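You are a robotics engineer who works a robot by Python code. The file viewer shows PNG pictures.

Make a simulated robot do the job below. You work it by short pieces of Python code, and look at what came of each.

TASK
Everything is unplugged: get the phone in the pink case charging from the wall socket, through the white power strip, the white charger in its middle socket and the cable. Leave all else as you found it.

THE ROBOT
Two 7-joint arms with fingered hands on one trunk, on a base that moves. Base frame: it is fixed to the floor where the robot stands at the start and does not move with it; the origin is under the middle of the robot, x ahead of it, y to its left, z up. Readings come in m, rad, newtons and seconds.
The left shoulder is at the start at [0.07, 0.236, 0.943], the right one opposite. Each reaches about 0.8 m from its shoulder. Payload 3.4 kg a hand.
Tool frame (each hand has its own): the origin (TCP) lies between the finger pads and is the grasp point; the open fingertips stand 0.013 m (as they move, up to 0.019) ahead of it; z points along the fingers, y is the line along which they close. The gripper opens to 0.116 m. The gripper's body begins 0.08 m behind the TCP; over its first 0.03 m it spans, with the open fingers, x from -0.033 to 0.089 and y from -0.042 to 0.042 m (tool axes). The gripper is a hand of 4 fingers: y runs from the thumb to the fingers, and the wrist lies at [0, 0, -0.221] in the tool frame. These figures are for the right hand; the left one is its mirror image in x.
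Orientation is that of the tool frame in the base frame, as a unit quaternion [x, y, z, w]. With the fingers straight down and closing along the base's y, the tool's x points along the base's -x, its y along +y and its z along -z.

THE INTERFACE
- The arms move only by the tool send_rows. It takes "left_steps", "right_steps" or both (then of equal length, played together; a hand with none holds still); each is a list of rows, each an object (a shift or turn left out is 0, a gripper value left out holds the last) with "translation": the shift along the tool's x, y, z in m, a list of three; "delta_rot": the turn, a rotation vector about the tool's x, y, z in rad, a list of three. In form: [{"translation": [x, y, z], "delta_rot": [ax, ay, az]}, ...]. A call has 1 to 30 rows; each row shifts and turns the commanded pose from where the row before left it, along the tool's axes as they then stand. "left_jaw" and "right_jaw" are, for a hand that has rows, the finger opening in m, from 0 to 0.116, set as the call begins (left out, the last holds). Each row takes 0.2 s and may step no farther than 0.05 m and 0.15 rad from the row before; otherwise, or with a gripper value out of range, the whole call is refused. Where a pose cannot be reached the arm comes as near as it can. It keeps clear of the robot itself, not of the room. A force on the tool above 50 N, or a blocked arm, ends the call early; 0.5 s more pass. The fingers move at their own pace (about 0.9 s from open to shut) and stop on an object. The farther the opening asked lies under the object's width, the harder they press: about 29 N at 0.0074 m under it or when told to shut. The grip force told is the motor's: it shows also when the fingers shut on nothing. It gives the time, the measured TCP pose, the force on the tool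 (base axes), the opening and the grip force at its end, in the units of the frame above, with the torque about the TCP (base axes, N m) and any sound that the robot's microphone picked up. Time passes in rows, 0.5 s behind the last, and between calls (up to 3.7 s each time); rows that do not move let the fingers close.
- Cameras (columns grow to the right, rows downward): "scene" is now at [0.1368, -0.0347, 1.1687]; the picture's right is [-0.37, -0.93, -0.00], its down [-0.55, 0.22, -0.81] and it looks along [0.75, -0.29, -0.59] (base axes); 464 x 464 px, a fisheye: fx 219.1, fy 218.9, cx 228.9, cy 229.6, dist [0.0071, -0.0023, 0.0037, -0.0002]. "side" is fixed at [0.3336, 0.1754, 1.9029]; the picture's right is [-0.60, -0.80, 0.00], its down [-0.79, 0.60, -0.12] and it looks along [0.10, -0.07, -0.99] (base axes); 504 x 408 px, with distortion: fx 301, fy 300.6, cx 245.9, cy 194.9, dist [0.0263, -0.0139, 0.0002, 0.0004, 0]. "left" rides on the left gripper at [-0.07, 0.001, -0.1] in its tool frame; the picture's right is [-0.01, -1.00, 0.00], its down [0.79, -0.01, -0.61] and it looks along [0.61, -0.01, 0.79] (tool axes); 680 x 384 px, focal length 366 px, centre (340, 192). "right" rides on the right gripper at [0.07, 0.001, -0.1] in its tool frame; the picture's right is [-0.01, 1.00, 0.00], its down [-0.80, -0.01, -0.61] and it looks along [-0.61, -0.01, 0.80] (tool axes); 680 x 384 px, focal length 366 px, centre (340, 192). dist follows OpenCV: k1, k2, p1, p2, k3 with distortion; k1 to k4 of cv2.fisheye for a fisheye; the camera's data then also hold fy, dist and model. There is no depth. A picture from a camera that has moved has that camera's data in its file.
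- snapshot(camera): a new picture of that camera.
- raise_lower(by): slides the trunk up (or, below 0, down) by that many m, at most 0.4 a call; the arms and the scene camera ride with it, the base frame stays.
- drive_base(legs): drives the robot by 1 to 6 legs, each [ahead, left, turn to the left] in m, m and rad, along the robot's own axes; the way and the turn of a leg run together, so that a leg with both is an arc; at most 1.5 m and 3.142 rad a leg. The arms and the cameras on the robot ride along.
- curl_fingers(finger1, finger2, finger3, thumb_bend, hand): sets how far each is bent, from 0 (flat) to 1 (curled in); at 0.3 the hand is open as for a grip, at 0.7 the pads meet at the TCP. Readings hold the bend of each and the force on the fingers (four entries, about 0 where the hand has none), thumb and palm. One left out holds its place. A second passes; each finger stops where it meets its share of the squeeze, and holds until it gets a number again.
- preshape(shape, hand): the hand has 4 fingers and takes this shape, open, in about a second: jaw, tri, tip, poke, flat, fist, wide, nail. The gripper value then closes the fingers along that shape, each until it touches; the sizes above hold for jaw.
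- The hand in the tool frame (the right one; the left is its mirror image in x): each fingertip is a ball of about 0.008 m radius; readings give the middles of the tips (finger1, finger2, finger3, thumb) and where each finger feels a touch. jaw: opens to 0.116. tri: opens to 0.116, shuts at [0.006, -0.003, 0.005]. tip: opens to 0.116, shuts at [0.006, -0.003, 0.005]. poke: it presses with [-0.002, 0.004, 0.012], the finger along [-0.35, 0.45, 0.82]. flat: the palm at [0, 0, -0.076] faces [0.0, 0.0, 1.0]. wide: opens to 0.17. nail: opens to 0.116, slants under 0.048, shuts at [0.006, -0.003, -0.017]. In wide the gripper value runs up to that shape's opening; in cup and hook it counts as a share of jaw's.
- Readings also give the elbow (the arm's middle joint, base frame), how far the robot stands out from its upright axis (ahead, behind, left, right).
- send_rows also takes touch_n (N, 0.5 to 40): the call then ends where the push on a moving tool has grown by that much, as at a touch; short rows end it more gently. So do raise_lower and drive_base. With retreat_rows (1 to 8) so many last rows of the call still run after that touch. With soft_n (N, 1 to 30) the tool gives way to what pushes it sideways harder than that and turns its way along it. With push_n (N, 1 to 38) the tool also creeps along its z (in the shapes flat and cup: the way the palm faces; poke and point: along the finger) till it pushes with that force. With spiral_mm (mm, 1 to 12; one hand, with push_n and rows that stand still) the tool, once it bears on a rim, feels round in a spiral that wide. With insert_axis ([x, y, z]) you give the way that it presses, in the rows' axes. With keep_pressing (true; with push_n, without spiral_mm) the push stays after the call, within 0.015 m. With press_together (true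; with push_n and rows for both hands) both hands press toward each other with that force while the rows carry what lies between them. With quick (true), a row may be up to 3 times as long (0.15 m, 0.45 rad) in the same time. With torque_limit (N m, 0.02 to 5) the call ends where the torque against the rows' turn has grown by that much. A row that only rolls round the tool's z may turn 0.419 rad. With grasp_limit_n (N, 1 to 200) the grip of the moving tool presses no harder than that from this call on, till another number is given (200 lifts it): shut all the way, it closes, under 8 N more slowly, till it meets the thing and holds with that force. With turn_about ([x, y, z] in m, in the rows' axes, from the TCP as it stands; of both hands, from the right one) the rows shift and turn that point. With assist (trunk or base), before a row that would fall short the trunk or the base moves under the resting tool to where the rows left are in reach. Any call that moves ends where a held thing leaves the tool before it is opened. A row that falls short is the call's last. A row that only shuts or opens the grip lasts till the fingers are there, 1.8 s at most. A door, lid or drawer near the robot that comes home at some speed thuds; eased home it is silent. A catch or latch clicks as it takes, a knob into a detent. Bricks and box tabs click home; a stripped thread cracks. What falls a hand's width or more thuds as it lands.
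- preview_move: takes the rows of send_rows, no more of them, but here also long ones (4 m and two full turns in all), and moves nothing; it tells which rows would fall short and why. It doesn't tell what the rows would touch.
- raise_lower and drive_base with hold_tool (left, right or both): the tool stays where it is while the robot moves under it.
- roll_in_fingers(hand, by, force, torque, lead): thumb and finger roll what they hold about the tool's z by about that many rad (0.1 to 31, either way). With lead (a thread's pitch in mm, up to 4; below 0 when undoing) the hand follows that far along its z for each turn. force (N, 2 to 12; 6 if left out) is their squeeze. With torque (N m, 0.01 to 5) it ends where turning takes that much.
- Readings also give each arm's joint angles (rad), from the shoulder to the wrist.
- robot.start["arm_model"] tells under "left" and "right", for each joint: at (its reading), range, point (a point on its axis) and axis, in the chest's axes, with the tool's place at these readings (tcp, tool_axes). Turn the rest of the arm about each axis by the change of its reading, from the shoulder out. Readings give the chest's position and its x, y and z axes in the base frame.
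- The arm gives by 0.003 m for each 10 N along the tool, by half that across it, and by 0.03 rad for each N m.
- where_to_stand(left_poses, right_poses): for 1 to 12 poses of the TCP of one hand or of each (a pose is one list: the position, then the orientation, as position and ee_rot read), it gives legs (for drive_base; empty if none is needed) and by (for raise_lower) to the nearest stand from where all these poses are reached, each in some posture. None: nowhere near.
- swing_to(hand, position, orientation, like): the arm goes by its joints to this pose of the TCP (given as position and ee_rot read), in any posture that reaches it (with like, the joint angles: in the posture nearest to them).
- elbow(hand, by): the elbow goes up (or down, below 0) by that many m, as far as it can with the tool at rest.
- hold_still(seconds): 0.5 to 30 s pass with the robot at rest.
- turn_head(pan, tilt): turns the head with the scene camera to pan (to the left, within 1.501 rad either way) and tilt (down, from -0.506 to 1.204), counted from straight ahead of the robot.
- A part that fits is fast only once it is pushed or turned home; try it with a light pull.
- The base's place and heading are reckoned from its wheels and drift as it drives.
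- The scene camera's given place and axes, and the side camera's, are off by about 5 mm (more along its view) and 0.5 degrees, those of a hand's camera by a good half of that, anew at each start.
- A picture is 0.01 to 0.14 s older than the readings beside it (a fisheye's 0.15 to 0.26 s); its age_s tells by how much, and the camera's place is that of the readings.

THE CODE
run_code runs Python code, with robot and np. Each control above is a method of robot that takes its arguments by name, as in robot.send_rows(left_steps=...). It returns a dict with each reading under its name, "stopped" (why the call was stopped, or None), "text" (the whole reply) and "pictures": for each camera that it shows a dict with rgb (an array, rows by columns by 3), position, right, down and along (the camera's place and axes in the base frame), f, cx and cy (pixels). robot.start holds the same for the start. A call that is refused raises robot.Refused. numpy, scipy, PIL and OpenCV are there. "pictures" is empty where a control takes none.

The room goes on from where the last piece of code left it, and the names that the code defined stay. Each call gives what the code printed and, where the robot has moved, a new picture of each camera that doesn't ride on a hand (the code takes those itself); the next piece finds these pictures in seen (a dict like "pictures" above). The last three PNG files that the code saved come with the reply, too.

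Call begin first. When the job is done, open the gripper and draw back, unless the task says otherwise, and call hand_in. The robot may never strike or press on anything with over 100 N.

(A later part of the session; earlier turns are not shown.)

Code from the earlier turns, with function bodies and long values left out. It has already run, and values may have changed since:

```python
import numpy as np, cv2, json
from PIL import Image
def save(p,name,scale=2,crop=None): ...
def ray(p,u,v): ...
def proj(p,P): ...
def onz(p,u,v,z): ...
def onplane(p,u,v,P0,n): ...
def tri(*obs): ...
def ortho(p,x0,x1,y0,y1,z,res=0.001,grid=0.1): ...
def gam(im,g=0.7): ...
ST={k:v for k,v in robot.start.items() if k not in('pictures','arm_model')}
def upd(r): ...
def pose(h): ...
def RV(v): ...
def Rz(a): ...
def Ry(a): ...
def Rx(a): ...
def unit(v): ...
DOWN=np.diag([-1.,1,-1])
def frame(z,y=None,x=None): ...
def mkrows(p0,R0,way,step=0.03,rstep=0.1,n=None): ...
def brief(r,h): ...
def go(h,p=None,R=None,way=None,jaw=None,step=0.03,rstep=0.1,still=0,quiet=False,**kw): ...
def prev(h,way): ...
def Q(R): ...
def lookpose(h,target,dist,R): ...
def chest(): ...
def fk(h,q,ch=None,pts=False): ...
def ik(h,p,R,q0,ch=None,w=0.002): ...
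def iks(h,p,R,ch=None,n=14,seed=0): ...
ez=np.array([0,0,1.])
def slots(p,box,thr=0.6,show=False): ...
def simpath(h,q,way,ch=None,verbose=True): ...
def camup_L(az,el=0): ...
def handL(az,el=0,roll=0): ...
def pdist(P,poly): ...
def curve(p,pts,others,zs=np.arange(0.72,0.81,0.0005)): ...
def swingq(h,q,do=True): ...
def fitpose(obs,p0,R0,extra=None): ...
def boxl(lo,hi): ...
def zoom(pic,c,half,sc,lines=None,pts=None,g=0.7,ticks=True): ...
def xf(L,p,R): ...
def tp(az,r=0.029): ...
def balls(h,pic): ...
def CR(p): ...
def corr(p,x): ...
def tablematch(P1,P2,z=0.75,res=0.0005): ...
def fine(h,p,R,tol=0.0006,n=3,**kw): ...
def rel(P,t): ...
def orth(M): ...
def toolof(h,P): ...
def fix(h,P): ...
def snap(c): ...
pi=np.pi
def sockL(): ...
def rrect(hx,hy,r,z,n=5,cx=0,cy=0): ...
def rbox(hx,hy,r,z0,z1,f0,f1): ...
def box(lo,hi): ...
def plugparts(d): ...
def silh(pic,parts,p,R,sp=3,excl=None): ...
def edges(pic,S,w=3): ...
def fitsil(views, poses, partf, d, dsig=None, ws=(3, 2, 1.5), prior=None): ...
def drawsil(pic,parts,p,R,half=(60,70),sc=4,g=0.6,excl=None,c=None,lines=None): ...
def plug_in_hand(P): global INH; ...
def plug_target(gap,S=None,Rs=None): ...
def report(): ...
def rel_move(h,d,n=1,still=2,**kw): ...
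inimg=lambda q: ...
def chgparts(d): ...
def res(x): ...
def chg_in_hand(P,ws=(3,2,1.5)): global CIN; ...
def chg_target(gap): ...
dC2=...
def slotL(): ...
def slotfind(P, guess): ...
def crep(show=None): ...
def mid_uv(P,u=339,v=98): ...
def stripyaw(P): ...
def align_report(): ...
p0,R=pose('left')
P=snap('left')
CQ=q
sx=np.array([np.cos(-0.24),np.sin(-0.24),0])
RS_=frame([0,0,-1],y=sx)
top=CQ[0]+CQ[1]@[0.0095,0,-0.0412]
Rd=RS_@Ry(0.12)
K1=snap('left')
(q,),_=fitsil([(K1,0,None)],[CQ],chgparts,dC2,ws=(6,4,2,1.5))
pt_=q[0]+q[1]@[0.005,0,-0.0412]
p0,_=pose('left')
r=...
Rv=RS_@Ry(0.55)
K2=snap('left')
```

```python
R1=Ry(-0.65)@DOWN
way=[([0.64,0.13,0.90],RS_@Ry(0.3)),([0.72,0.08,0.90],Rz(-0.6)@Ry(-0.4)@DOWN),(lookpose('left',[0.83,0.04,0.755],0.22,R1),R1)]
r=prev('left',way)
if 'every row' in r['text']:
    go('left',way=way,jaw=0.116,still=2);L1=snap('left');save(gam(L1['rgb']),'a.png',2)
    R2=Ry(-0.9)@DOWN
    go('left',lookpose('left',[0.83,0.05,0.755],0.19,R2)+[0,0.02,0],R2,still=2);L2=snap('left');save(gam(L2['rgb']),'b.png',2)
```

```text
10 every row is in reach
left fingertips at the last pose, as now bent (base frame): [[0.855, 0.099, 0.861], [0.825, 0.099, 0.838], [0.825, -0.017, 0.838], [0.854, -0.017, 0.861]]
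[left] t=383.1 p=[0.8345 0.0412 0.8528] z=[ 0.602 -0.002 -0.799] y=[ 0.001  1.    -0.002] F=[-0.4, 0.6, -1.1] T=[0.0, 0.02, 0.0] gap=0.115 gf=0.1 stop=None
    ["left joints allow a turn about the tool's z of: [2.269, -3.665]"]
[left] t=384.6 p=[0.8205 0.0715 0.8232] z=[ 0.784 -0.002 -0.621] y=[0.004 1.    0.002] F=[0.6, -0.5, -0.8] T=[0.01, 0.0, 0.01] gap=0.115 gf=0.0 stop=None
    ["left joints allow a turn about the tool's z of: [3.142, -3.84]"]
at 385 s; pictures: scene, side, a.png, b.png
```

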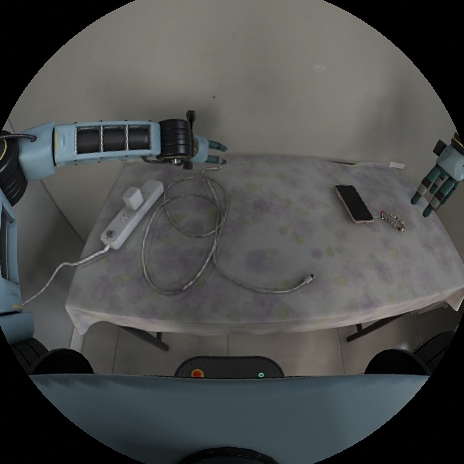

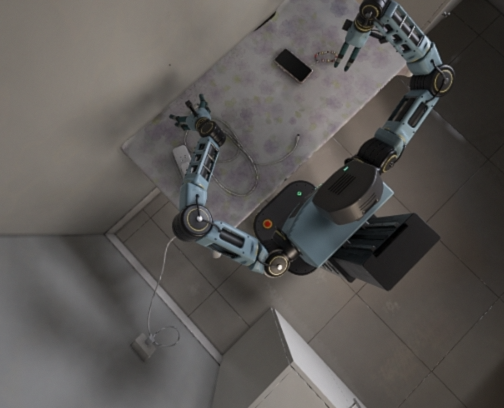

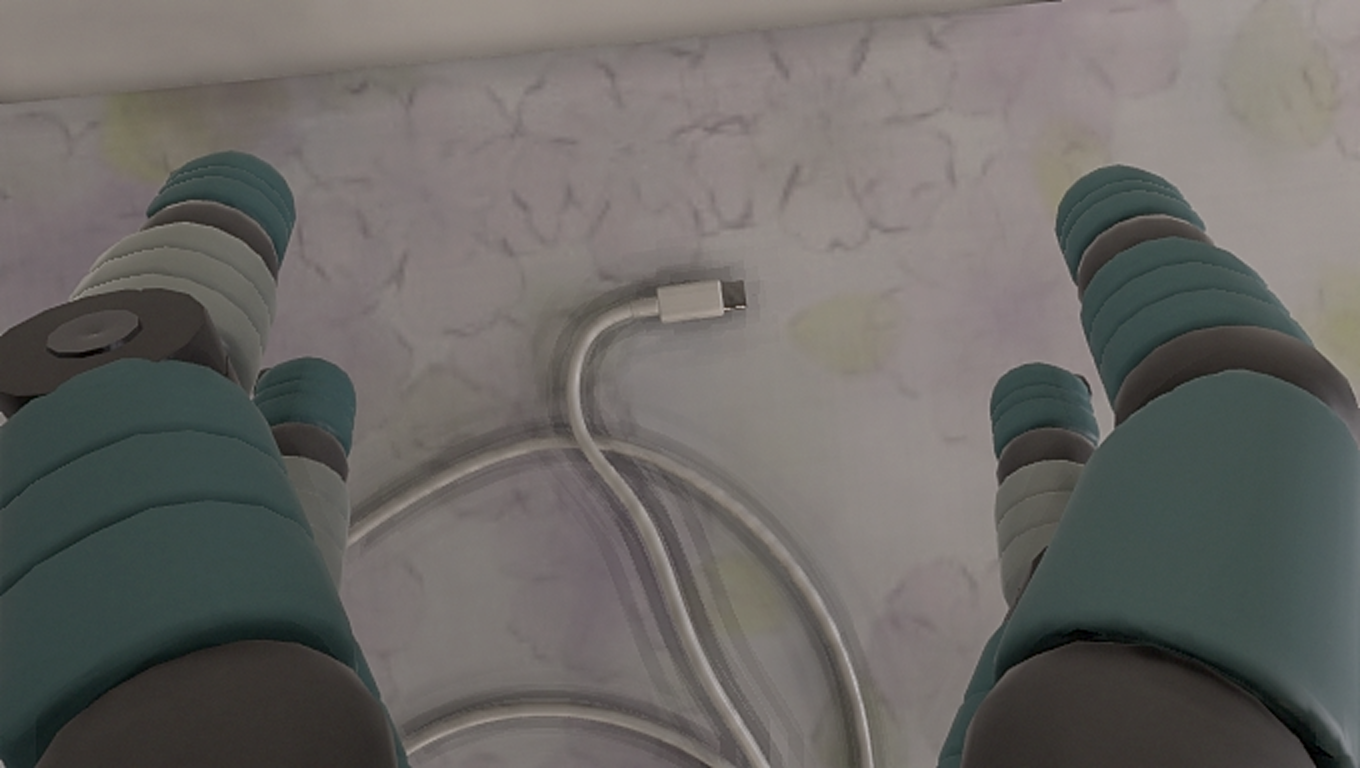

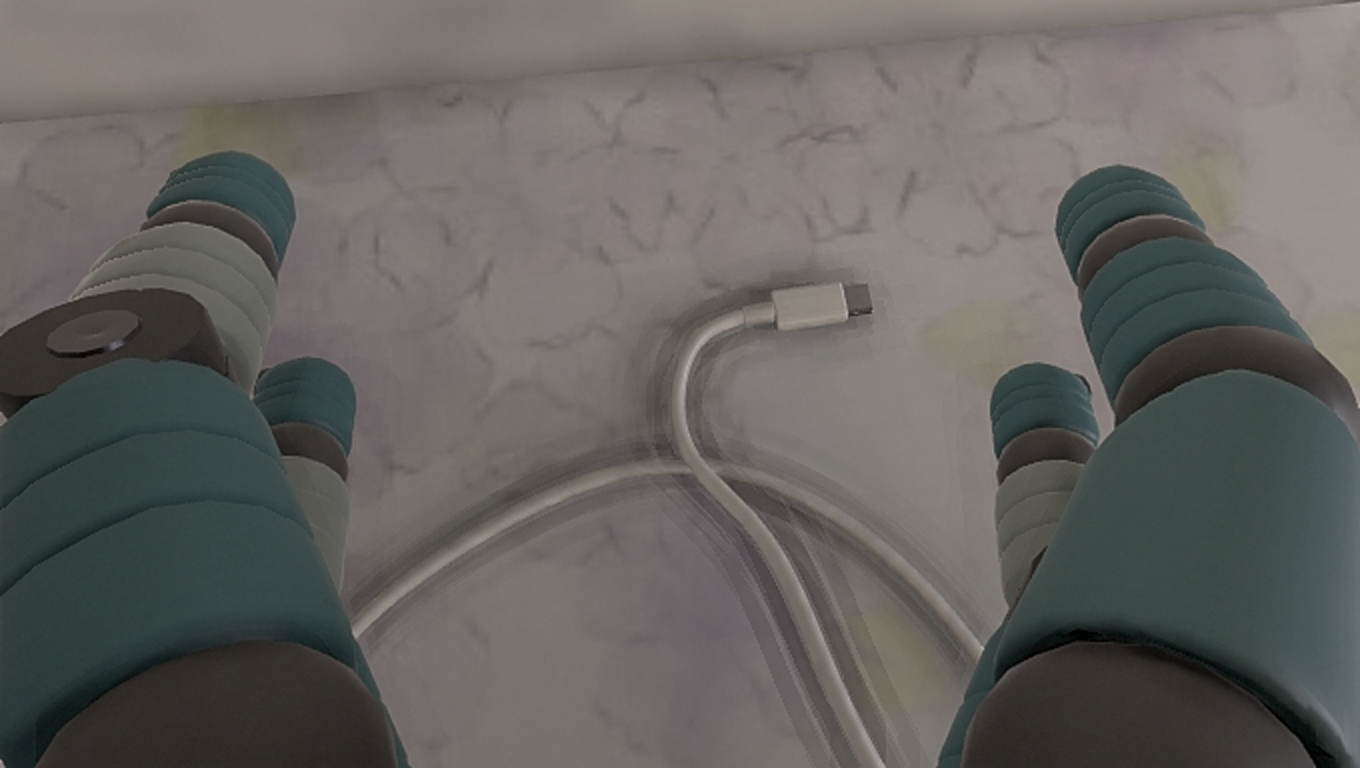

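```python
l1=np.array([(632,310),(600,325),(578,360),(574,400),(585,440),(610,475),(640,515),(662,565),(683,620),(710,680),(745,740)])/2
l2=np.array([(744,318),(712,328),(687,355),(678,400),(683,440),(705,473),(740,508),(772,550),(800,605),(826,665),(852,720),(878,765)])/2
CF=curve(L1,l1,[(L2,l2)],zs=np.arange(0.745,0.79,0.0005))
print(tri((L1,747/2,294/2),(L2,872/2,299/2)),tri((L1,659/2,305/2),(L2,775/2,310/2)))
Image.fromarray(np.hstack([zoom(L1,(345,152),(45,25),8),zoom(L2,(405,153),(45,25),8)])).save('a.png')
```

```text
[0.8481 0.0531 0.7475] [np.float64(0.1)] [np.float64(0.7475)]
[0.8435 0.0629 0.746 ] [np.float64(0.0)] [np.float64(0.746)]
[0.832  0.0653 0.778 ] [np.float64(0.0)] [np.float64(0.778)]
[0.8206 0.0695 0.754 ] [np.float64(0.1)] [np.float64(0.754)]
[0.809  0.0658 0.7565] [np.float64(0.0)] [np.float64(0.7565)]
[0.7993 0.0581 0.76  ] [np.float64(0.1)] [np.float64(0.76)]
[0.7882 0.0492 0.762 ] [np.float64(0.1)] [np.float64(0.762)]
[0.775  0.0427 0.766 ] [np.float64(0.0)] [np.float64(0.766)]
[0.7603 0.0366 0.768 ] [np.float64(0.1)] [np.float64(0.768)]
[0.7446 0.029  0.7705] [np.float64(0.1)] [np.float64(0.7705)]
[0.7356 0.0207 0.7855] [np.float64(46.5)] [np.float64(0.7855)]
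(array([0.8529, 0.0182, 0.7512]), [0.0003, 0.0003]) (array([0.8491, 0.0445, 0.7524]), [0.0003, 0.0003])
at 385 s; pictures: a.png
```

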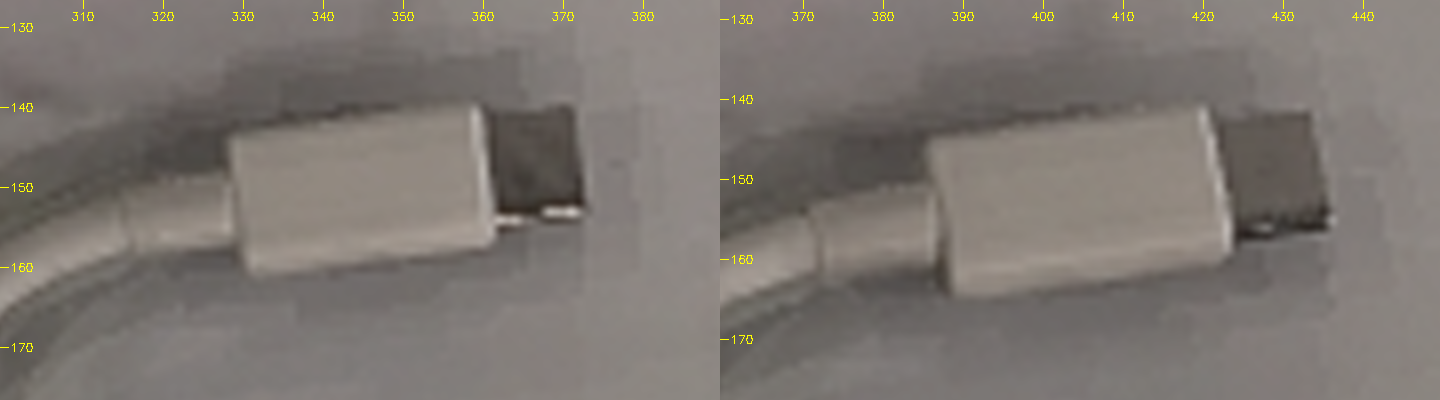

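```python
Rg=Rz(0.55)@Ry(-0.45)@DOWN;pg=np.array([0.787,0.0485,0.7645])-Rg@[0.019,0,0.005]
go('left',pg+[0,0,0.035],Rg,jaw=0.025,still=2);snap('left')
go('left',pg,Rg,step=0.006,still=1,touch_n=3)
a=snap('left')
go('left',jaw=0.0,still=4,grasp_limit_n=15)
rel_move('left',[-0.01,-0.005,0.05],n=6)
b=snap('left');save(np.vstack([gam(a['rgb']),gam(b['rgb'])]),'a.png',1.5)
```

```text
[left] t=386.8 p=[0.8016 0.056  0.8117] z=[ 0.366  0.225 -0.903] y=[-0.523  0.852  0.   ] F=[1.3, -0.6, 0.3] T=[-0.02, -0.01, 0.0] gap=0.0255 gf=0.1 stop=None
    ["left joints allow a turn about the tool's z of: [2.793, -3.142]"]
[left] t=388.7 p=[0.8005 0.0589 0.7796] z=[ 0.373  0.227 -0.9  ] y=[-0.524  0.851 -0.002] F=[0.4, -0.5, 0.0] T=[-0.04, 0.0, -0.01] gap=0.0257 gf=0.0 stop=None
    ["left joints allow a turn about the tool's z of: [2.793, -3.142]"]
[left] t=391.2 p=[0.8006 0.0592 0.7795] z=[ 0.374  0.225 -0.9  ] y=[-0.523  0.853 -0.004] F=[-0.1, 0.2, 0.6] T=[0.0, 0.02, -0.02] gap=0.0001 gf=14.6 stop=None
    ["left joints allow a turn about the tool's z of: [2.793, -3.142]"]
[left] t=393.1 p=[0.7908 0.0531 0.8278] z=[ 0.373  0.234 -0.898] y=[-0.523  0.853  0.005] F=[-1.0, -0.7, -0.1] T=[0.03, -0.01, 0.0] gap=0.0001 gf=14.5 stop=None
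    ["left joints allow a turn about the tool's z of: [2.793, -3.142]"]
at 393 s; pictures: scene, side, a.png
```

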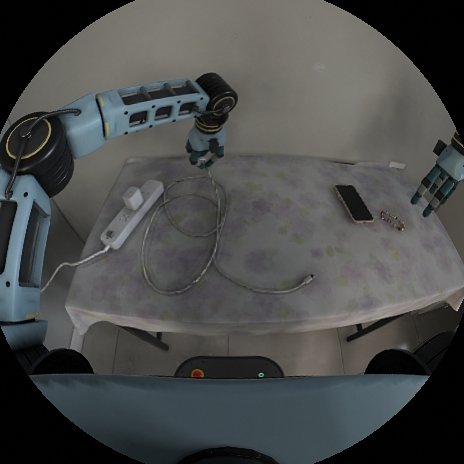

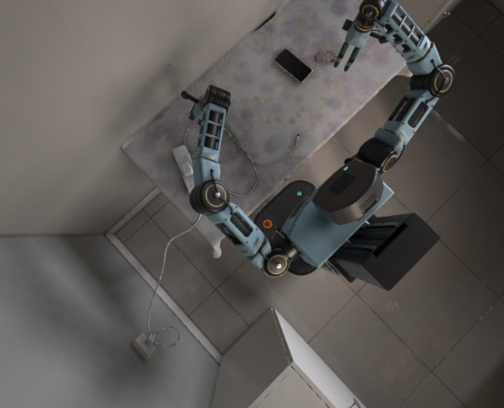

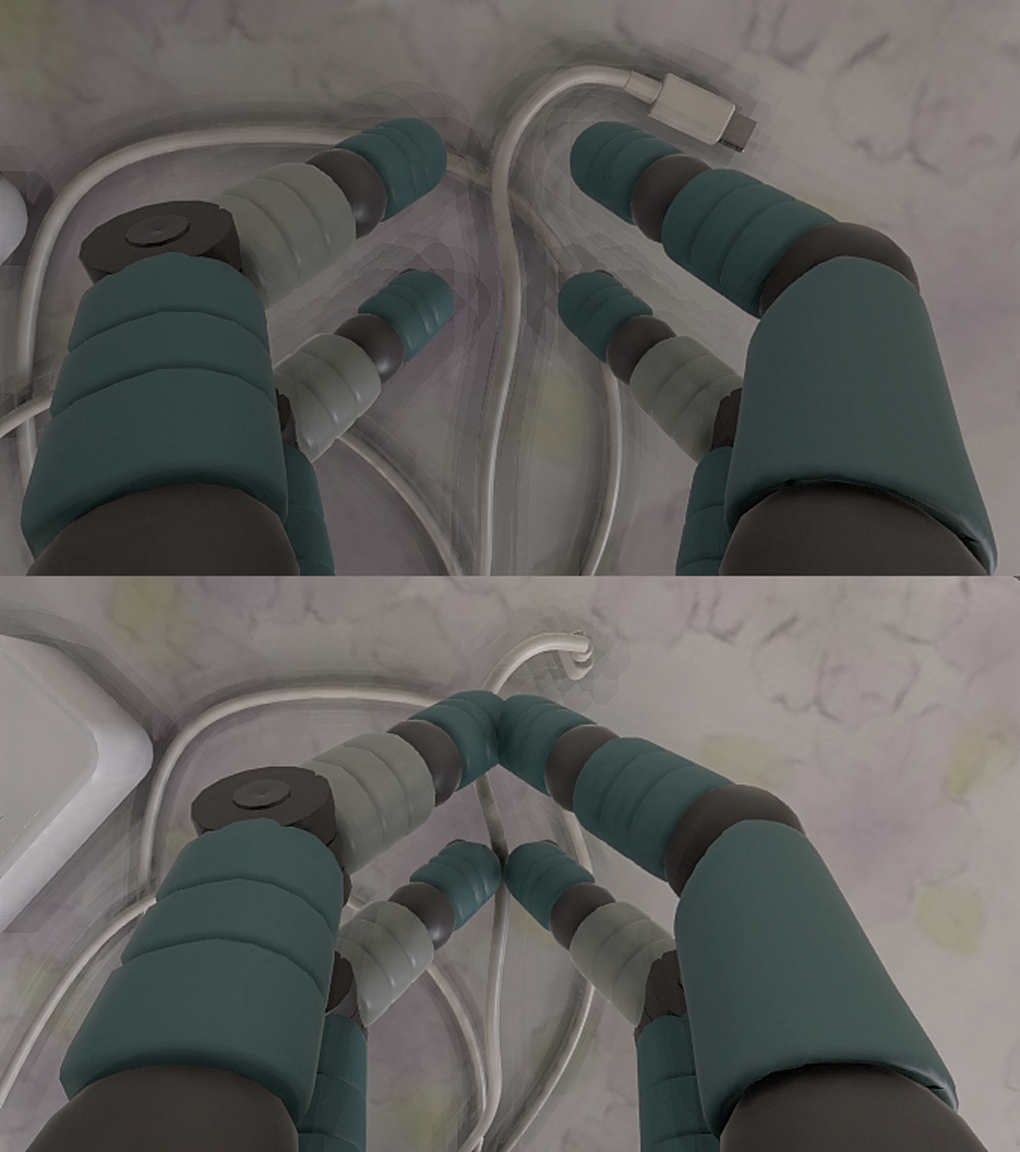

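```python
PORT=np.array([0.650,0.206,0.8225])
def handR(az,el=0,roll=0):
    a=np.array([np.cos(az)*np.cos(el),np.sin(az)*np.cos(el),np.sin(el)]);return frame(a,x=ez)@Rz(roll)
for el in(0,-0.4):
    R=handR(pi/2-0.24,el);print('ins',el);o=iks('right',PORT+[0,0,0.016]-R@[-0.019,0,0.005],R,n=8)
    R=handR(pi/2-0.24,el);print('hand',el);o=iks('right',np.array([0.66,0.0,0.85])-R@[-0.019,0,0.005],R,n=8)
print(ST['right_joint angles'])
```

```text
ins 0
0.48 [ 1.04  0.18 -1.26  1.59 -2.38  0.2  -1.29] elbow [ 0.52 -0.31  0.81]
0.47 [ 1.81  0.1  -2.1   1.59  2.13  0.51  1.3 ] elbow [ 0.54 -0.28  0.99]
0.4 [ 0.71 -0.   -0.88  1.59 -2.13  0.48 -1.95] elbow [ 0.46 -0.27  0.75]
0.08 [ 1.15  0.21 -1.38  1.59 -2.79  0.14 -0.77] elbow [ 0.53 -0.31  0.84]
hand 0
0.47 [ 0.38  0.39 -0.4   2.04 -1.69  0.81 -2.23] elbow [ 0.4  -0.39  0.71]
0.47 [ 0.45  0.52 -0.51  2.04 -1.6   0.67 -2.22] elbow [ 0.42 -0.42  0.74]
0.47 [ 0.68  0.76 -0.81  2.04 -1.36  0.4  -2.27] elbow [ 0.44 -0.47  0.79]
0.47 [ 1.66  0.92 -1.91  2.04 -1.98 -0.28 -1.25] elbow [ 0.48 -0.49  0.95]
0.03 [-1.13  2.37  0.82  2.04  1.49  0.53  1.73] elbow [ 0.49 -0.46  1.02]
0.02 [ 2.19  0.61 -2.55  2.04  1.63  0.72  1.73] elbow [ 0.49 -0.43  1.06]
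ins -0.4
0.54 [ 1.65  0.14 -1.66  1.52 -1.91  0.36 -1.11] elbow [ 0.55 -0.29  0.96]
0.52 [ 1.78  0.12 -1.8   1.52  1.25 -0.25  2.16] elbow [ 0.54 -0.28  1.  ]
0.46 [ 1.17  0.06 -1.13  1.52 -2.12  0.76 -1.47] elbow [ 0.53 -0.27  0.85]
0.41 [ 1.08  0.01 -1.03  1.52 -2.18  0.85 -1.54] elbow [ 0.52 -0.26  0.83]
hand -0.4
0.49 [ 0.86  0.61 -0.73  2.02 -1.79  0.96 -1.75] elbow [ 0.48 -0.43  0.81]
0.49 [ 1.02  0.73 -0.92  2.02 -1.7   0.81 -1.71] elbow [ 0.49 -0.45  0.84]
0.49 [ 1.68  0.87 -1.65  2.02 -1.34  0.38 -1.76] elbow [ 0.49 -0.48  0.96]
0.02 [-1.13  2.34  1.12  2.02 -0.84  0.19 -2.11] elbow [ 0.49 -0.47  1.02]
0.02 [ 2.45  0.5  -2.55  2.02  1.28  0.33  2.34] elbow [ 0.46 -0.41  1.12]
0.02 [-0.9   2.45  0.85  2.02  0.47  0.14  2.98] elbow [ 0.48 -0.44  1.07]
[2.616, 1.365, -2.129, 1.67, -1.325, 2.016, 1.485]
at 393 s; pictures: none, as the robot has not moved
```

```python
RLh=Rz(-1.3)@Ry(-0.6)@DOWN;gL=np.array([0.66,0.05,0.89])
way=[([0.76,0.04,0.88],Rz(0.0)@Ry(-0.5)@DOWN),(gL-RLh@[0.019,0,0.005],RLh)]
r=prev('left',way)
if 'every row' in r['text']: go('left',way=way,step=0.012,rstep=0.08,still=3)
RRh=handR(pi/2-0.24,0);pRh=np.array([0.64,-0.16,0.93])
q,e=ik('right',pRh,RRh,[2.0,0.75,-2.2,2.04,-1.6,-0.55,-1.4]);print(q,e);swingq('right',q,False)
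a=snap('left');save(gam(a['rgb']),'a.png',1.5)
```

```text
7 every row is in reach
left fingertips at the last pose, as now bent (base frame): [[0.675, 0.02, 0.909], [0.669, 0.052, 0.888], [0.654, 0.047, 0.888], [0.666, 0.019, 0.909]]
[left] t=400.8 p=[0.6648 0.0385 0.904 ] z=[ 0.149 -0.548 -0.823] y=[ 0.964  0.265 -0.002] F=[0.0, 0.2, -0.9] T=[0.01, 0.0, -0.01] gap=0.0001 gf=14.9 stop=None
    ["left joints allow a turn about the tool's z of: [0.873, -5.585]"]
[ 2.4447  1.4232 -2.5456  2.1699 -2.8423 -0.556  -0.3041] 0.0023031659373340192
[ 0.6167 -0.4804  0.9215] [ 0.  0. -1.] [-0.88 -0.48 -0.  ] [ 0.357  -0.564   1.0057] [ 0.6162 -0.4807  1.1429]
[ 0.7093 -0.479   0.903 ] [ 0.38 -0.08 -0.92] [-0.65 -0.73 -0.2 ] [ 0.3584 -0.5648  1.0003] [ 0.6243 -0.4605  1.1066]
[ 0.785  -0.4594  0.9148] [ 0.71 -0.08 -0.7 ] [-0.25 -0.96 -0.14] [ 0.3593 -0.5656  0.9948] [ 0.6275 -0.4412  1.0692]
[ 0.8265 -0.4046  0.9412] [ 0.91  0.08 -0.41] [ 0.17 -0.97  0.18] [ 0.3598 -0.5665  0.9892] [ 0.6254 -0.4229  1.0318]
[ 0.8186 -0.3182  0.9605] [ 0.91  0.39 -0.16] [ 0.41 -0.69  0.6 ] [ 0.3599 -0.5673  0.9837] [ 0.6181 -0.4056  0.9951]
[ 0.7541 -0.2249  0.9573] [ 0.67  0.74 -0.01] [ 0.33 -0.28  0.9 ] [ 0.3597 -0.5682  0.9781] [ 0.6058 -0.3893  0.9601]
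[ 0.641  -0.1589  0.9296] [0.24 0.97 0.01] [-0.   -0.01  1.  ] [ 0.3589 -0.5691  0.9727] [ 0.5889 -0.374   0.9278]
at 401 s; pictures: scene, side, a.png
```

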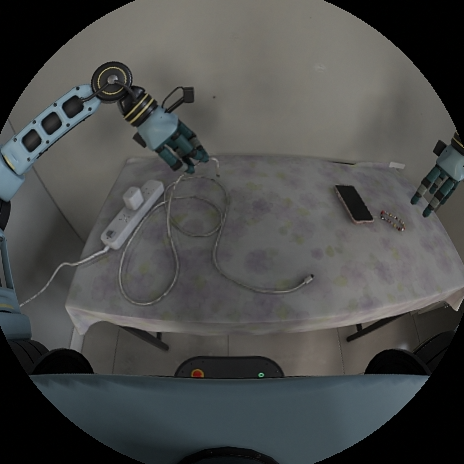

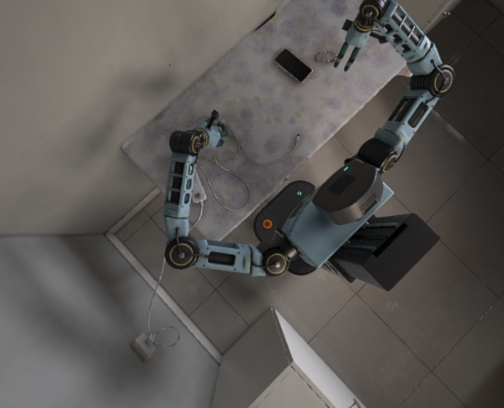

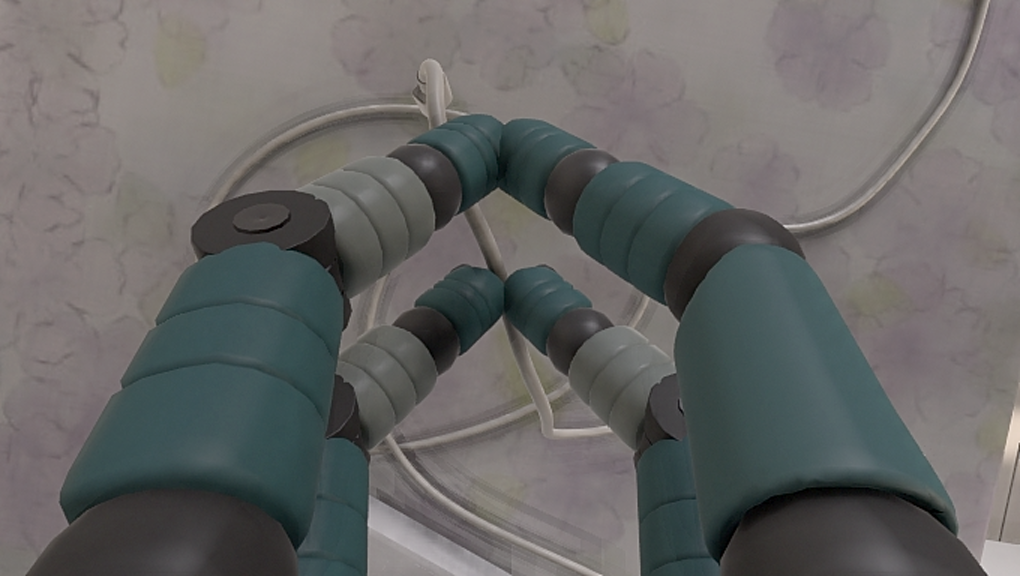

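```python
way=[([0.62,-0.42,0.93],Rz(1.8)@DOWN),([0.66,-0.36,0.93],handR(0.0,-1.3)),([0.70,-0.22,0.91],handR(0.7,-0.7)),([0.69,-0.11,0.88],handR(1.2,-0.15))]
simpath('right',ST['right_joint angles'],way)
r=prev('right',way)
```

```text
[ 2.45  1.27 -1.95  1.74 -1.24  1.99  0.37] margin 0.02 err 0.0001 elbow [ 0.38 -0.55  1.02]
[ 2.12  1.24 -1.56  1.89 -1.42  1.82 -0.79] margin 0.02 err 0.0001 elbow [ 0.4  -0.55  1.01]
[ 1.76  1.35 -1.39  2.19 -1.59  1.   -1.23] margin 0.02 err 0.0001 elbow [ 0.39 -0.56  0.97]
[ 1.01  1.21 -1.05  2.1  -0.91  0.34 -2.41] margin 0.02 err 0.0003 elbow [ 0.41 -0.54  0.89]
17 every row is in reach
right fingertips at the last pose, as now bent (base frame): [[0.747, -0.124, 0.898], [0.745, -0.129, 0.861], [0.637, -0.087, 0.86], [0.639, -0.082, 0.897]]
at 403 s; pictures: scene, side
```

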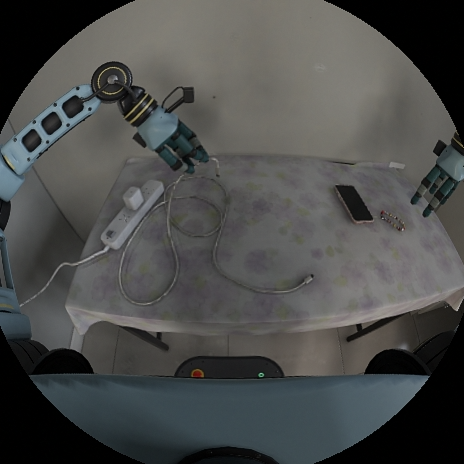

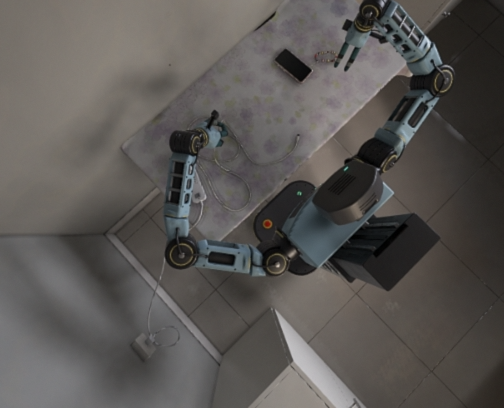

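```python
for w in way:
    r=go('right',*w,jaw=0.05,quiet=True);print(ST['right_joint angles'],ST['right_elbow'])
    if r['stopped']:break
go('right',[0.675,-0.075,0.885],handR(1.3,0.0),still=3);print(ST['right_joint angles'],ST['right_elbow'])
M1=snap('right');save(gam(M1['rgb']),'a.png',2)
M1l=snap('left');Image.fromarray(zoom(M1l,(290,60),(40,40),10)).save('b.png')
```

```text
[2.532, 1.264, -2.035, 1.745, -1.216, 1.976, 0.37] [0.3744, -0.5518, 1.0266]
[2.477, 1.216, -1.96, 1.902, -1.33, 1.719, -0.805] [0.3853, -0.5433, 1.0336]
[2.243, 1.344, -1.899, 2.199, -1.522, 0.915, -1.227] [0.3778, -0.5596, 0.9913]
[1.461, 1.264, -1.543, 2.114, -0.496, 0.255, -2.747] [0.411, -0.5463, 0.9304]
[right] t=418.5 p=[ 0.6751 -0.0747  0.885 ] z=[0.266 0.964 0.006] y=[ 0.964 -0.266 -0.001] F=[1.1, 0.3, 0.9] T=[-0.01, -0.02, -0.02] gap=0.0497 gf=0.0 stop=None
    ["right joints allow a turn about the tool's z of: [6.283, -0.698]"]
[0.988, 1.124, -1.119, 2.066, -0.356, 0.309, -3.03] [0.4264, -0.5315, 0.8795]
at 419 s; pictures: scene, side, a.png, b.png
```

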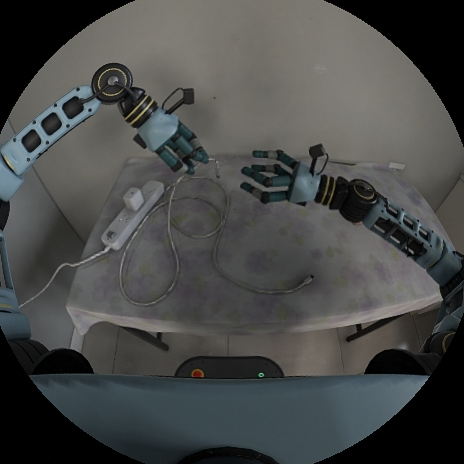

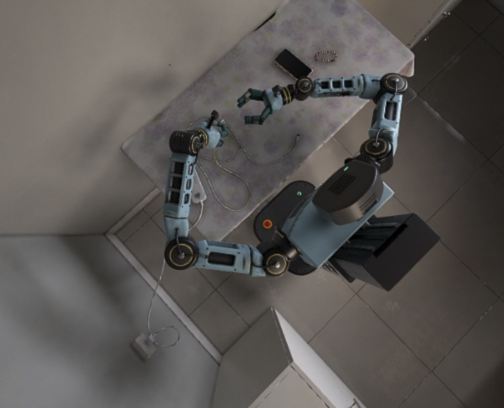

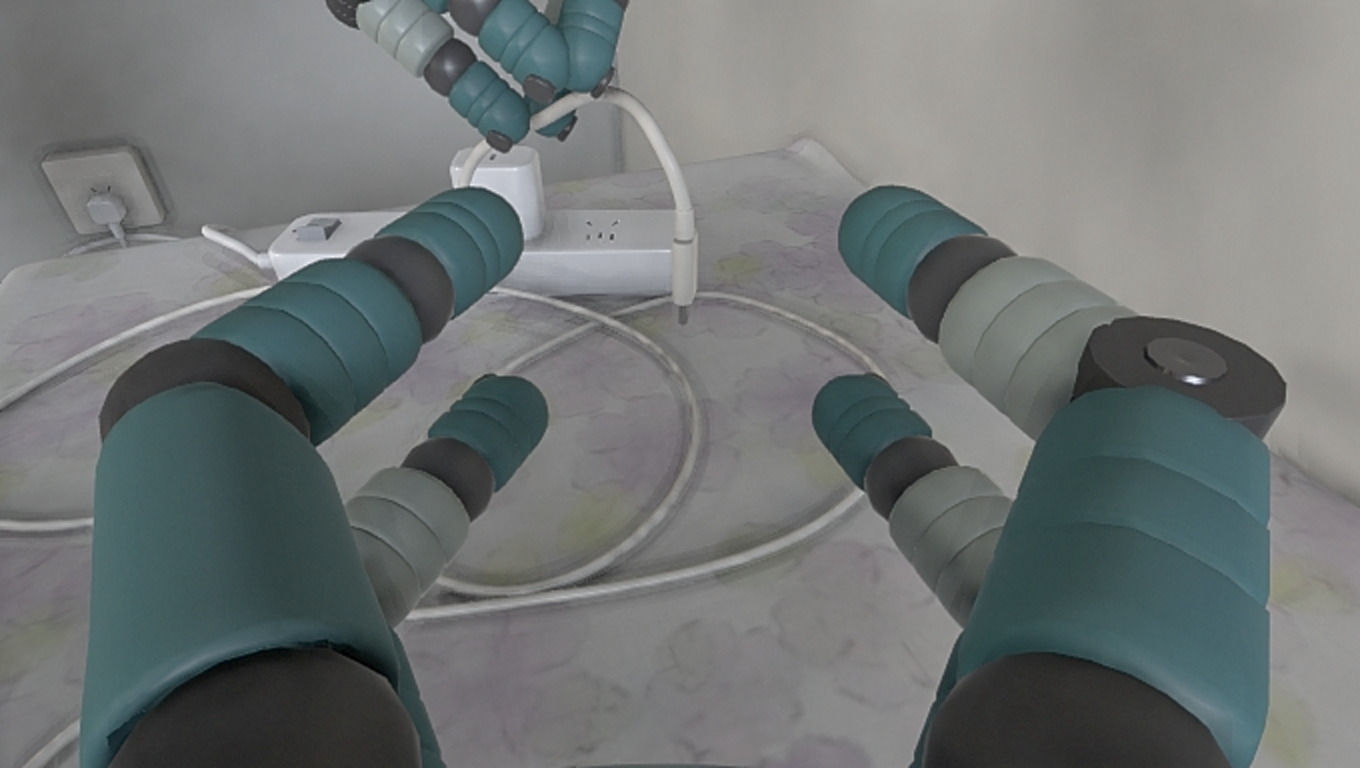

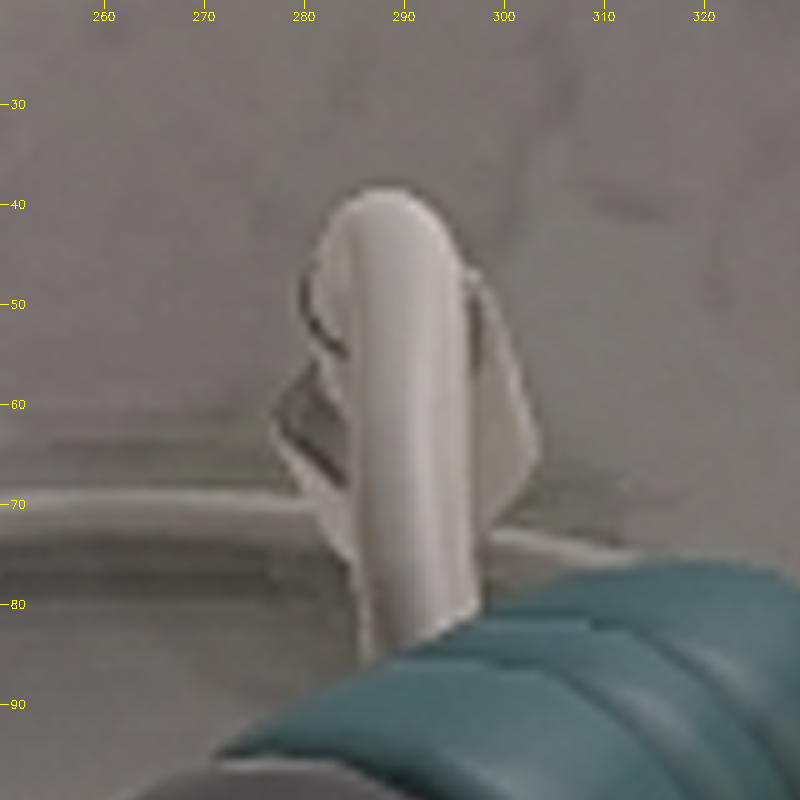

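```python
pb=np.array([0.665,-0.11,0.885]);Rb=handR(1.2,0.0)
go('right',pb,Rb);print(ST['right_joint angles'])
q,e=ik('right',pb,Rb,[2.0,1.0,-2.2,2.1,-1.9,-0.5,-1.3],w=0.004);print(q,e);swingq('right',q,False)
```

```text
[right] t=422.4 p=[ 0.6658 -0.1091  0.8841] z=[ 0.362  0.932 -0.006] y=[ 0.932 -0.362  0.001] F=[0.0, 0.8, 0.2] T=[0.02, -0.01, -0.01] gap=0.0497 gf=0.0 stop=None
    ["right joints allow a turn about the tool's z of: [6.283, -0.698]"]
[0.801, 1.265, -0.935, 2.199, -0.405, 0.232, -2.974]
[ 2.1536  1.209  -2.4166  2.1926 -2.0782 -0.3972 -1.1036] 0.00014123455513701035
[ 0.6639 -0.1086  0.8872] [ 0.36  0.93 -0.  ] [-0.    0.01  1.  ] [ 0.3896 -0.55    0.8843] [ 0.5838 -0.315   0.8882]
[ 0.6766 -0.1014  0.8714] [ 0.42  0.91 -0.07] [0.04 0.06 1.  ] [ 0.4023 -0.5465  0.897 ] [ 0.5839 -0.3018  0.8871]
[ 0.6879 -0.0989  0.8665] [ 0.47  0.88 -0.09] [0.05 0.07 1.  ] [ 0.4119 -0.5437  0.9127] [ 0.5837 -0.2933  0.8858]
[ 0.6942 -0.0989  0.8702] [ 0.5   0.86 -0.07] [0.03 0.06 1.  ] [ 0.4179 -0.5419  0.9307] [ 0.5836 -0.2901  0.8846]
[ 0.6929 -0.1003  0.8781] [ 0.49  0.87 -0.03] [0.   0.03 1.  ] [ 0.4198 -0.5411  0.9503] [ 0.5838 -0.2929  0.8838]
[ 0.6828 -0.1034  0.8847] [0.45 0.9  0.  ] [-0.01  0.    1.  ] [ 0.4171 -0.5414  0.9703] [ 0.5844 -0.3017  0.8837]
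[ 0.665  -0.1099  0.885 ] [0.36 0.93 0.  ] [-0. -0.  1.] [ 0.4098 -0.5428  0.9898] [ 0.5848 -0.3163  0.8848]
at 422 s; pictures: scene, side
```

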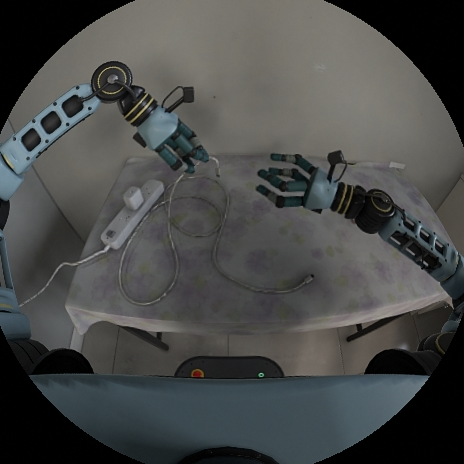

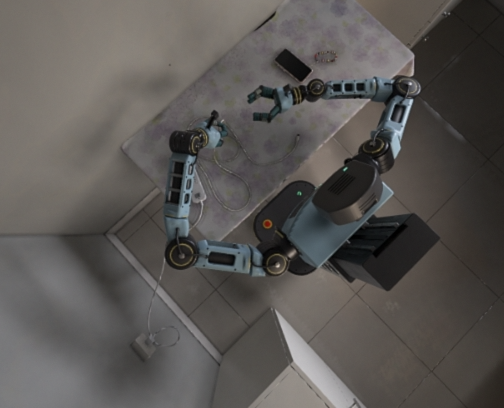

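```python
try:
    r=upd(robot.swing_to(hand='right',position=pb.tolist(),orientation=Q(Rb),like=q.tolist()));brief(r,'right');print(ST['right_joint angles'],ST['right_elbow'])
except robot.Refused as e: print(e)
r=upd(robot.raise_lower(by=0.07,hold_tool='both'));brief(r,'right');brief(r,'left');print(ST['right_joint angles'],ST['right_elbow'],ST['left_joint angles'])
```

```text
[right] t=426.7 p=[ 0.6645 -0.1108  0.8855] z=[0.363 0.932 0.004] y=[ 0.932 -0.363  0.002] F=[0.7, 1.6, -0.7] T=[-0.02, -0.01, -0.03] gap=0.0497 gf=0.0 stop=None
[2.072, 1.241, -2.321, 2.203, -2.138, -0.363, -1.07] [0.4067, -0.5486, 0.9795]
[right] t=428.7 p=[ 0.6647 -0.1104  0.8851] z=[0.364 0.932 0.002] y=[ 0.932 -0.364  0.002] F=[-0.4, 0.1, 0.4] T=[0.02, 0.04, -0.02] gap=0.0497 gf=0.1 stop=None
[left] t=428.7 p=[0.6649 0.0393 0.9033] z=[ 0.148 -0.547 -0.824] y=[ 0.964  0.266 -0.003] F=[-1.1, -0.3, -0.3] T=[0.03, 0.03, -0.01] gap=0.0001 gf=14.7 stop=None
[1.85, 1.166, -2.327, 2.117, -2.032, -0.501, -1.323] [0.4308, -0.5379, 1.0292] [1.805, 0.82, -1.637, 1.754, -1.101, 1.114, -2.107]
at 429 s; pictures: scene, side
```

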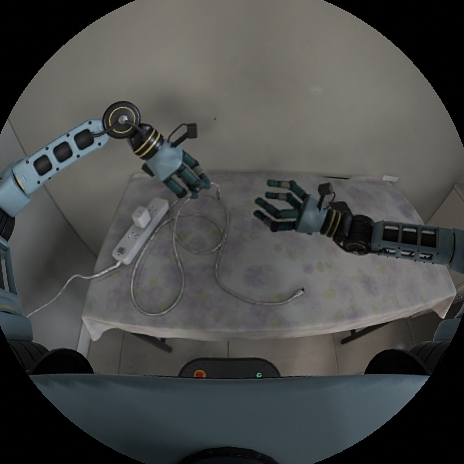

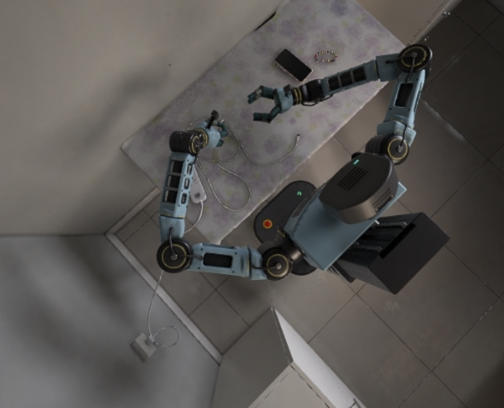

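```python
est,_=tri((M1,341.5,135),(M1l,289,60));print(est,_)
Rg=handR(1.2,0.0)
go('right',est-Rg@[-0.019,0,0.005+0.03],Rg,step=0.015,jaw=0.035,still=4);print(ST['right_joint angles'])
M2=snap('right');M2l=snap('left')
Image.fromarray(np.hstack([zoom(M2,proj(M2,est)[0],(35,55),8),zoom(M2l,proj(M2l,est)[0],(35,55),8)])).save('a.png');save(gam(M2['rgb']),'b.png',1.5)
```

```text
[ 0.6963 -0.0008  0.8592] [0.0002, 0.0002]
[right] t=432.8 p=[ 0.6842 -0.0332  0.8789] z=[ 0.362  0.932 -0.001] y=[ 0.932 -0.362 -0.006] F=[-0.2, 0.3, 0.2] T=[-0.01, 0.01, 0.03] gap=0.0347 gf=0.2 stop=None
    ["right joints allow a turn about the tool's z of: [4.538, -2.269]"]
[1.642, 0.915, -2.084, 2.004, -1.677, -0.433, -1.618]
at 433 s; pictures: scene, side, a.png, b.png
```

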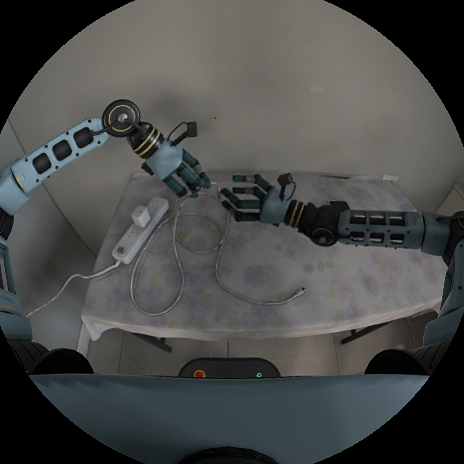

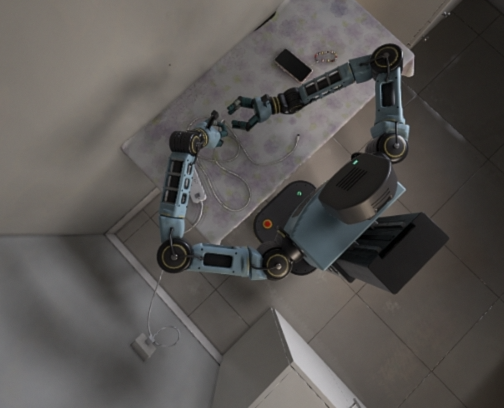

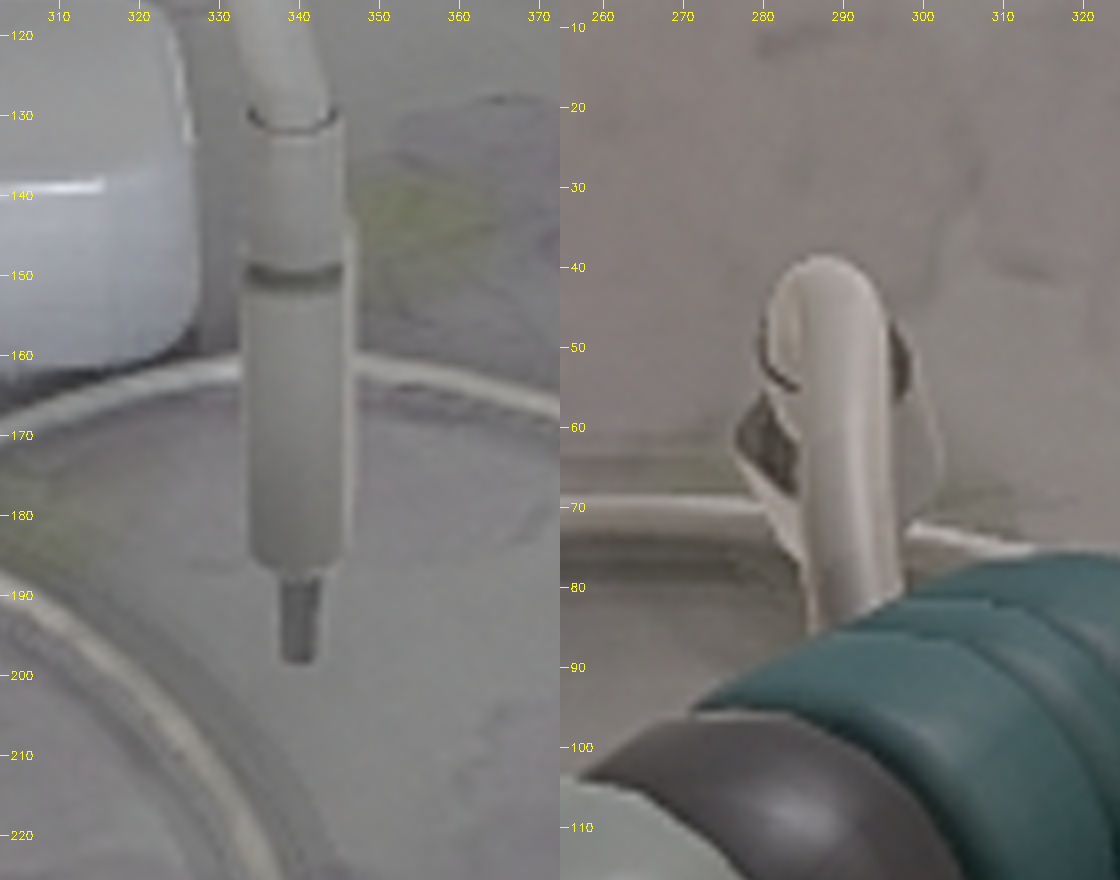

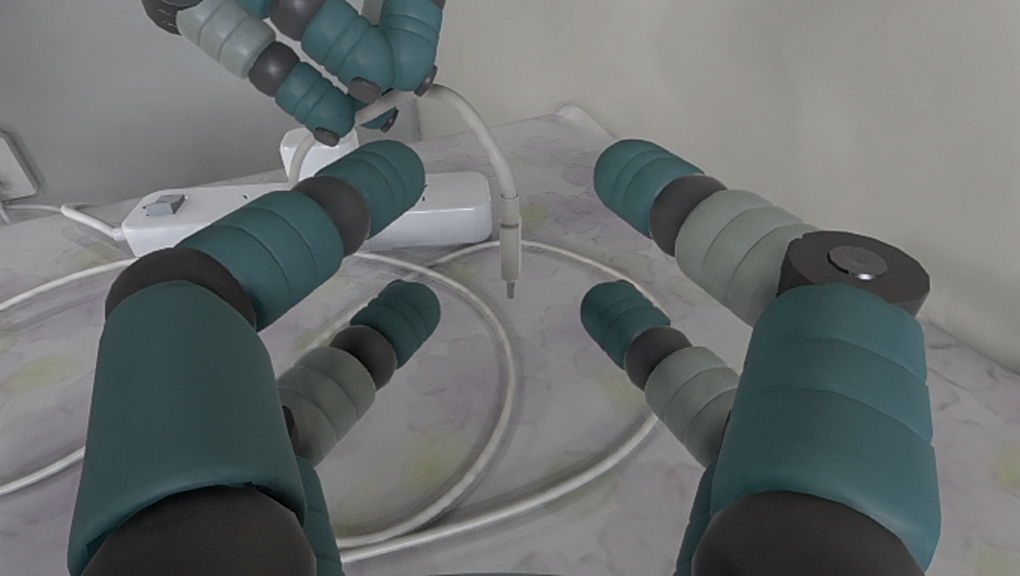

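```python
def usbparts(d):
    hx,hy,r,L,ml,rl,rr=d;an=np.linspace(0,2*pi,12,endpoint=False)
    return [rbox(hx,hy,r,-L,0,.0003,.0003),rbox(.004125,.0012,.00115,0,ml,.0001,.0001),np.vstack([np.c_[rr*np.cos(an),rr*np.sin(an),np.full(12,z)] for z in(-L,-L-rl)])]
dU=np.array([.0053,.003,.002,.019,.0067,.008,.0026])
Ru=frame([0,0,-1],x=[np.cos(1.12),np.sin(1.12),0])
obs=[(M2,(-.0053,0,-.019),(339.4,151.5)),(M2,(-.0053,0,0),(339.5,187.5)),(M2,(-.0041,0,.0067),(339.8,198.5)),(M2,(-.0026,0,-.027),(339.2,132)),(M2l,(0,0,-.019),(287.5,57)),(M2l,(0,0,-.027),(286.5,50))]
pu,Ru=fitpose(obs,est+[0,0,-0.009],Ru,extra=lambda p,R:[50*(np.arctan2(R[1,0],R[0,0])-1.12),10*R[0,2],10*R[1,2]]);print(pu,Ru)
Image.fromarray(np.hstack([drawsil(P,usbparts(dU),pu,Ru,half=(35,55),sc=7) for P in(M2,M2l)])).save('a.png')
Rg=handR(1.12,0.0);gU=pu+Ru@[0,0,-0.0115]
go('right',gU-Rg@[-0.019,0,0.0045],Rg,step=0.008,jaw=0.022,still=4)
M3=snap('right');M3l=snap('left')
Image.fromarray(np.hstack([drawsil(P,usbparts(dU),pu,Ru,half=(70,70),sc=5,lines=balls('right',P)) for P in(M3,M3l)])).save('b.png')
```

```text
rms 1.4
[0.6974 0.001  0.8529] [[ 0.4174  0.9076  0.0461]
 [ 0.9073 -0.419   0.0352]
 [ 0.0512  0.0271 -0.9983]]
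[right] t=436.7 p=[ 0.6961 -0.0045  0.8814] z=[0.435 0.901 0.   ] y=[ 0.901 -0.435  0.   ] F=[0.8, -2.7, -0.3] T=[0.03, 0.0, 0.0] gap=0.0218 gf=0.0 stop=None
    ["right joints allow a turn about the tool's z of: [6.283, -1.222]"]
at 437 s; pictures: scene, side, a.png, b.png
```

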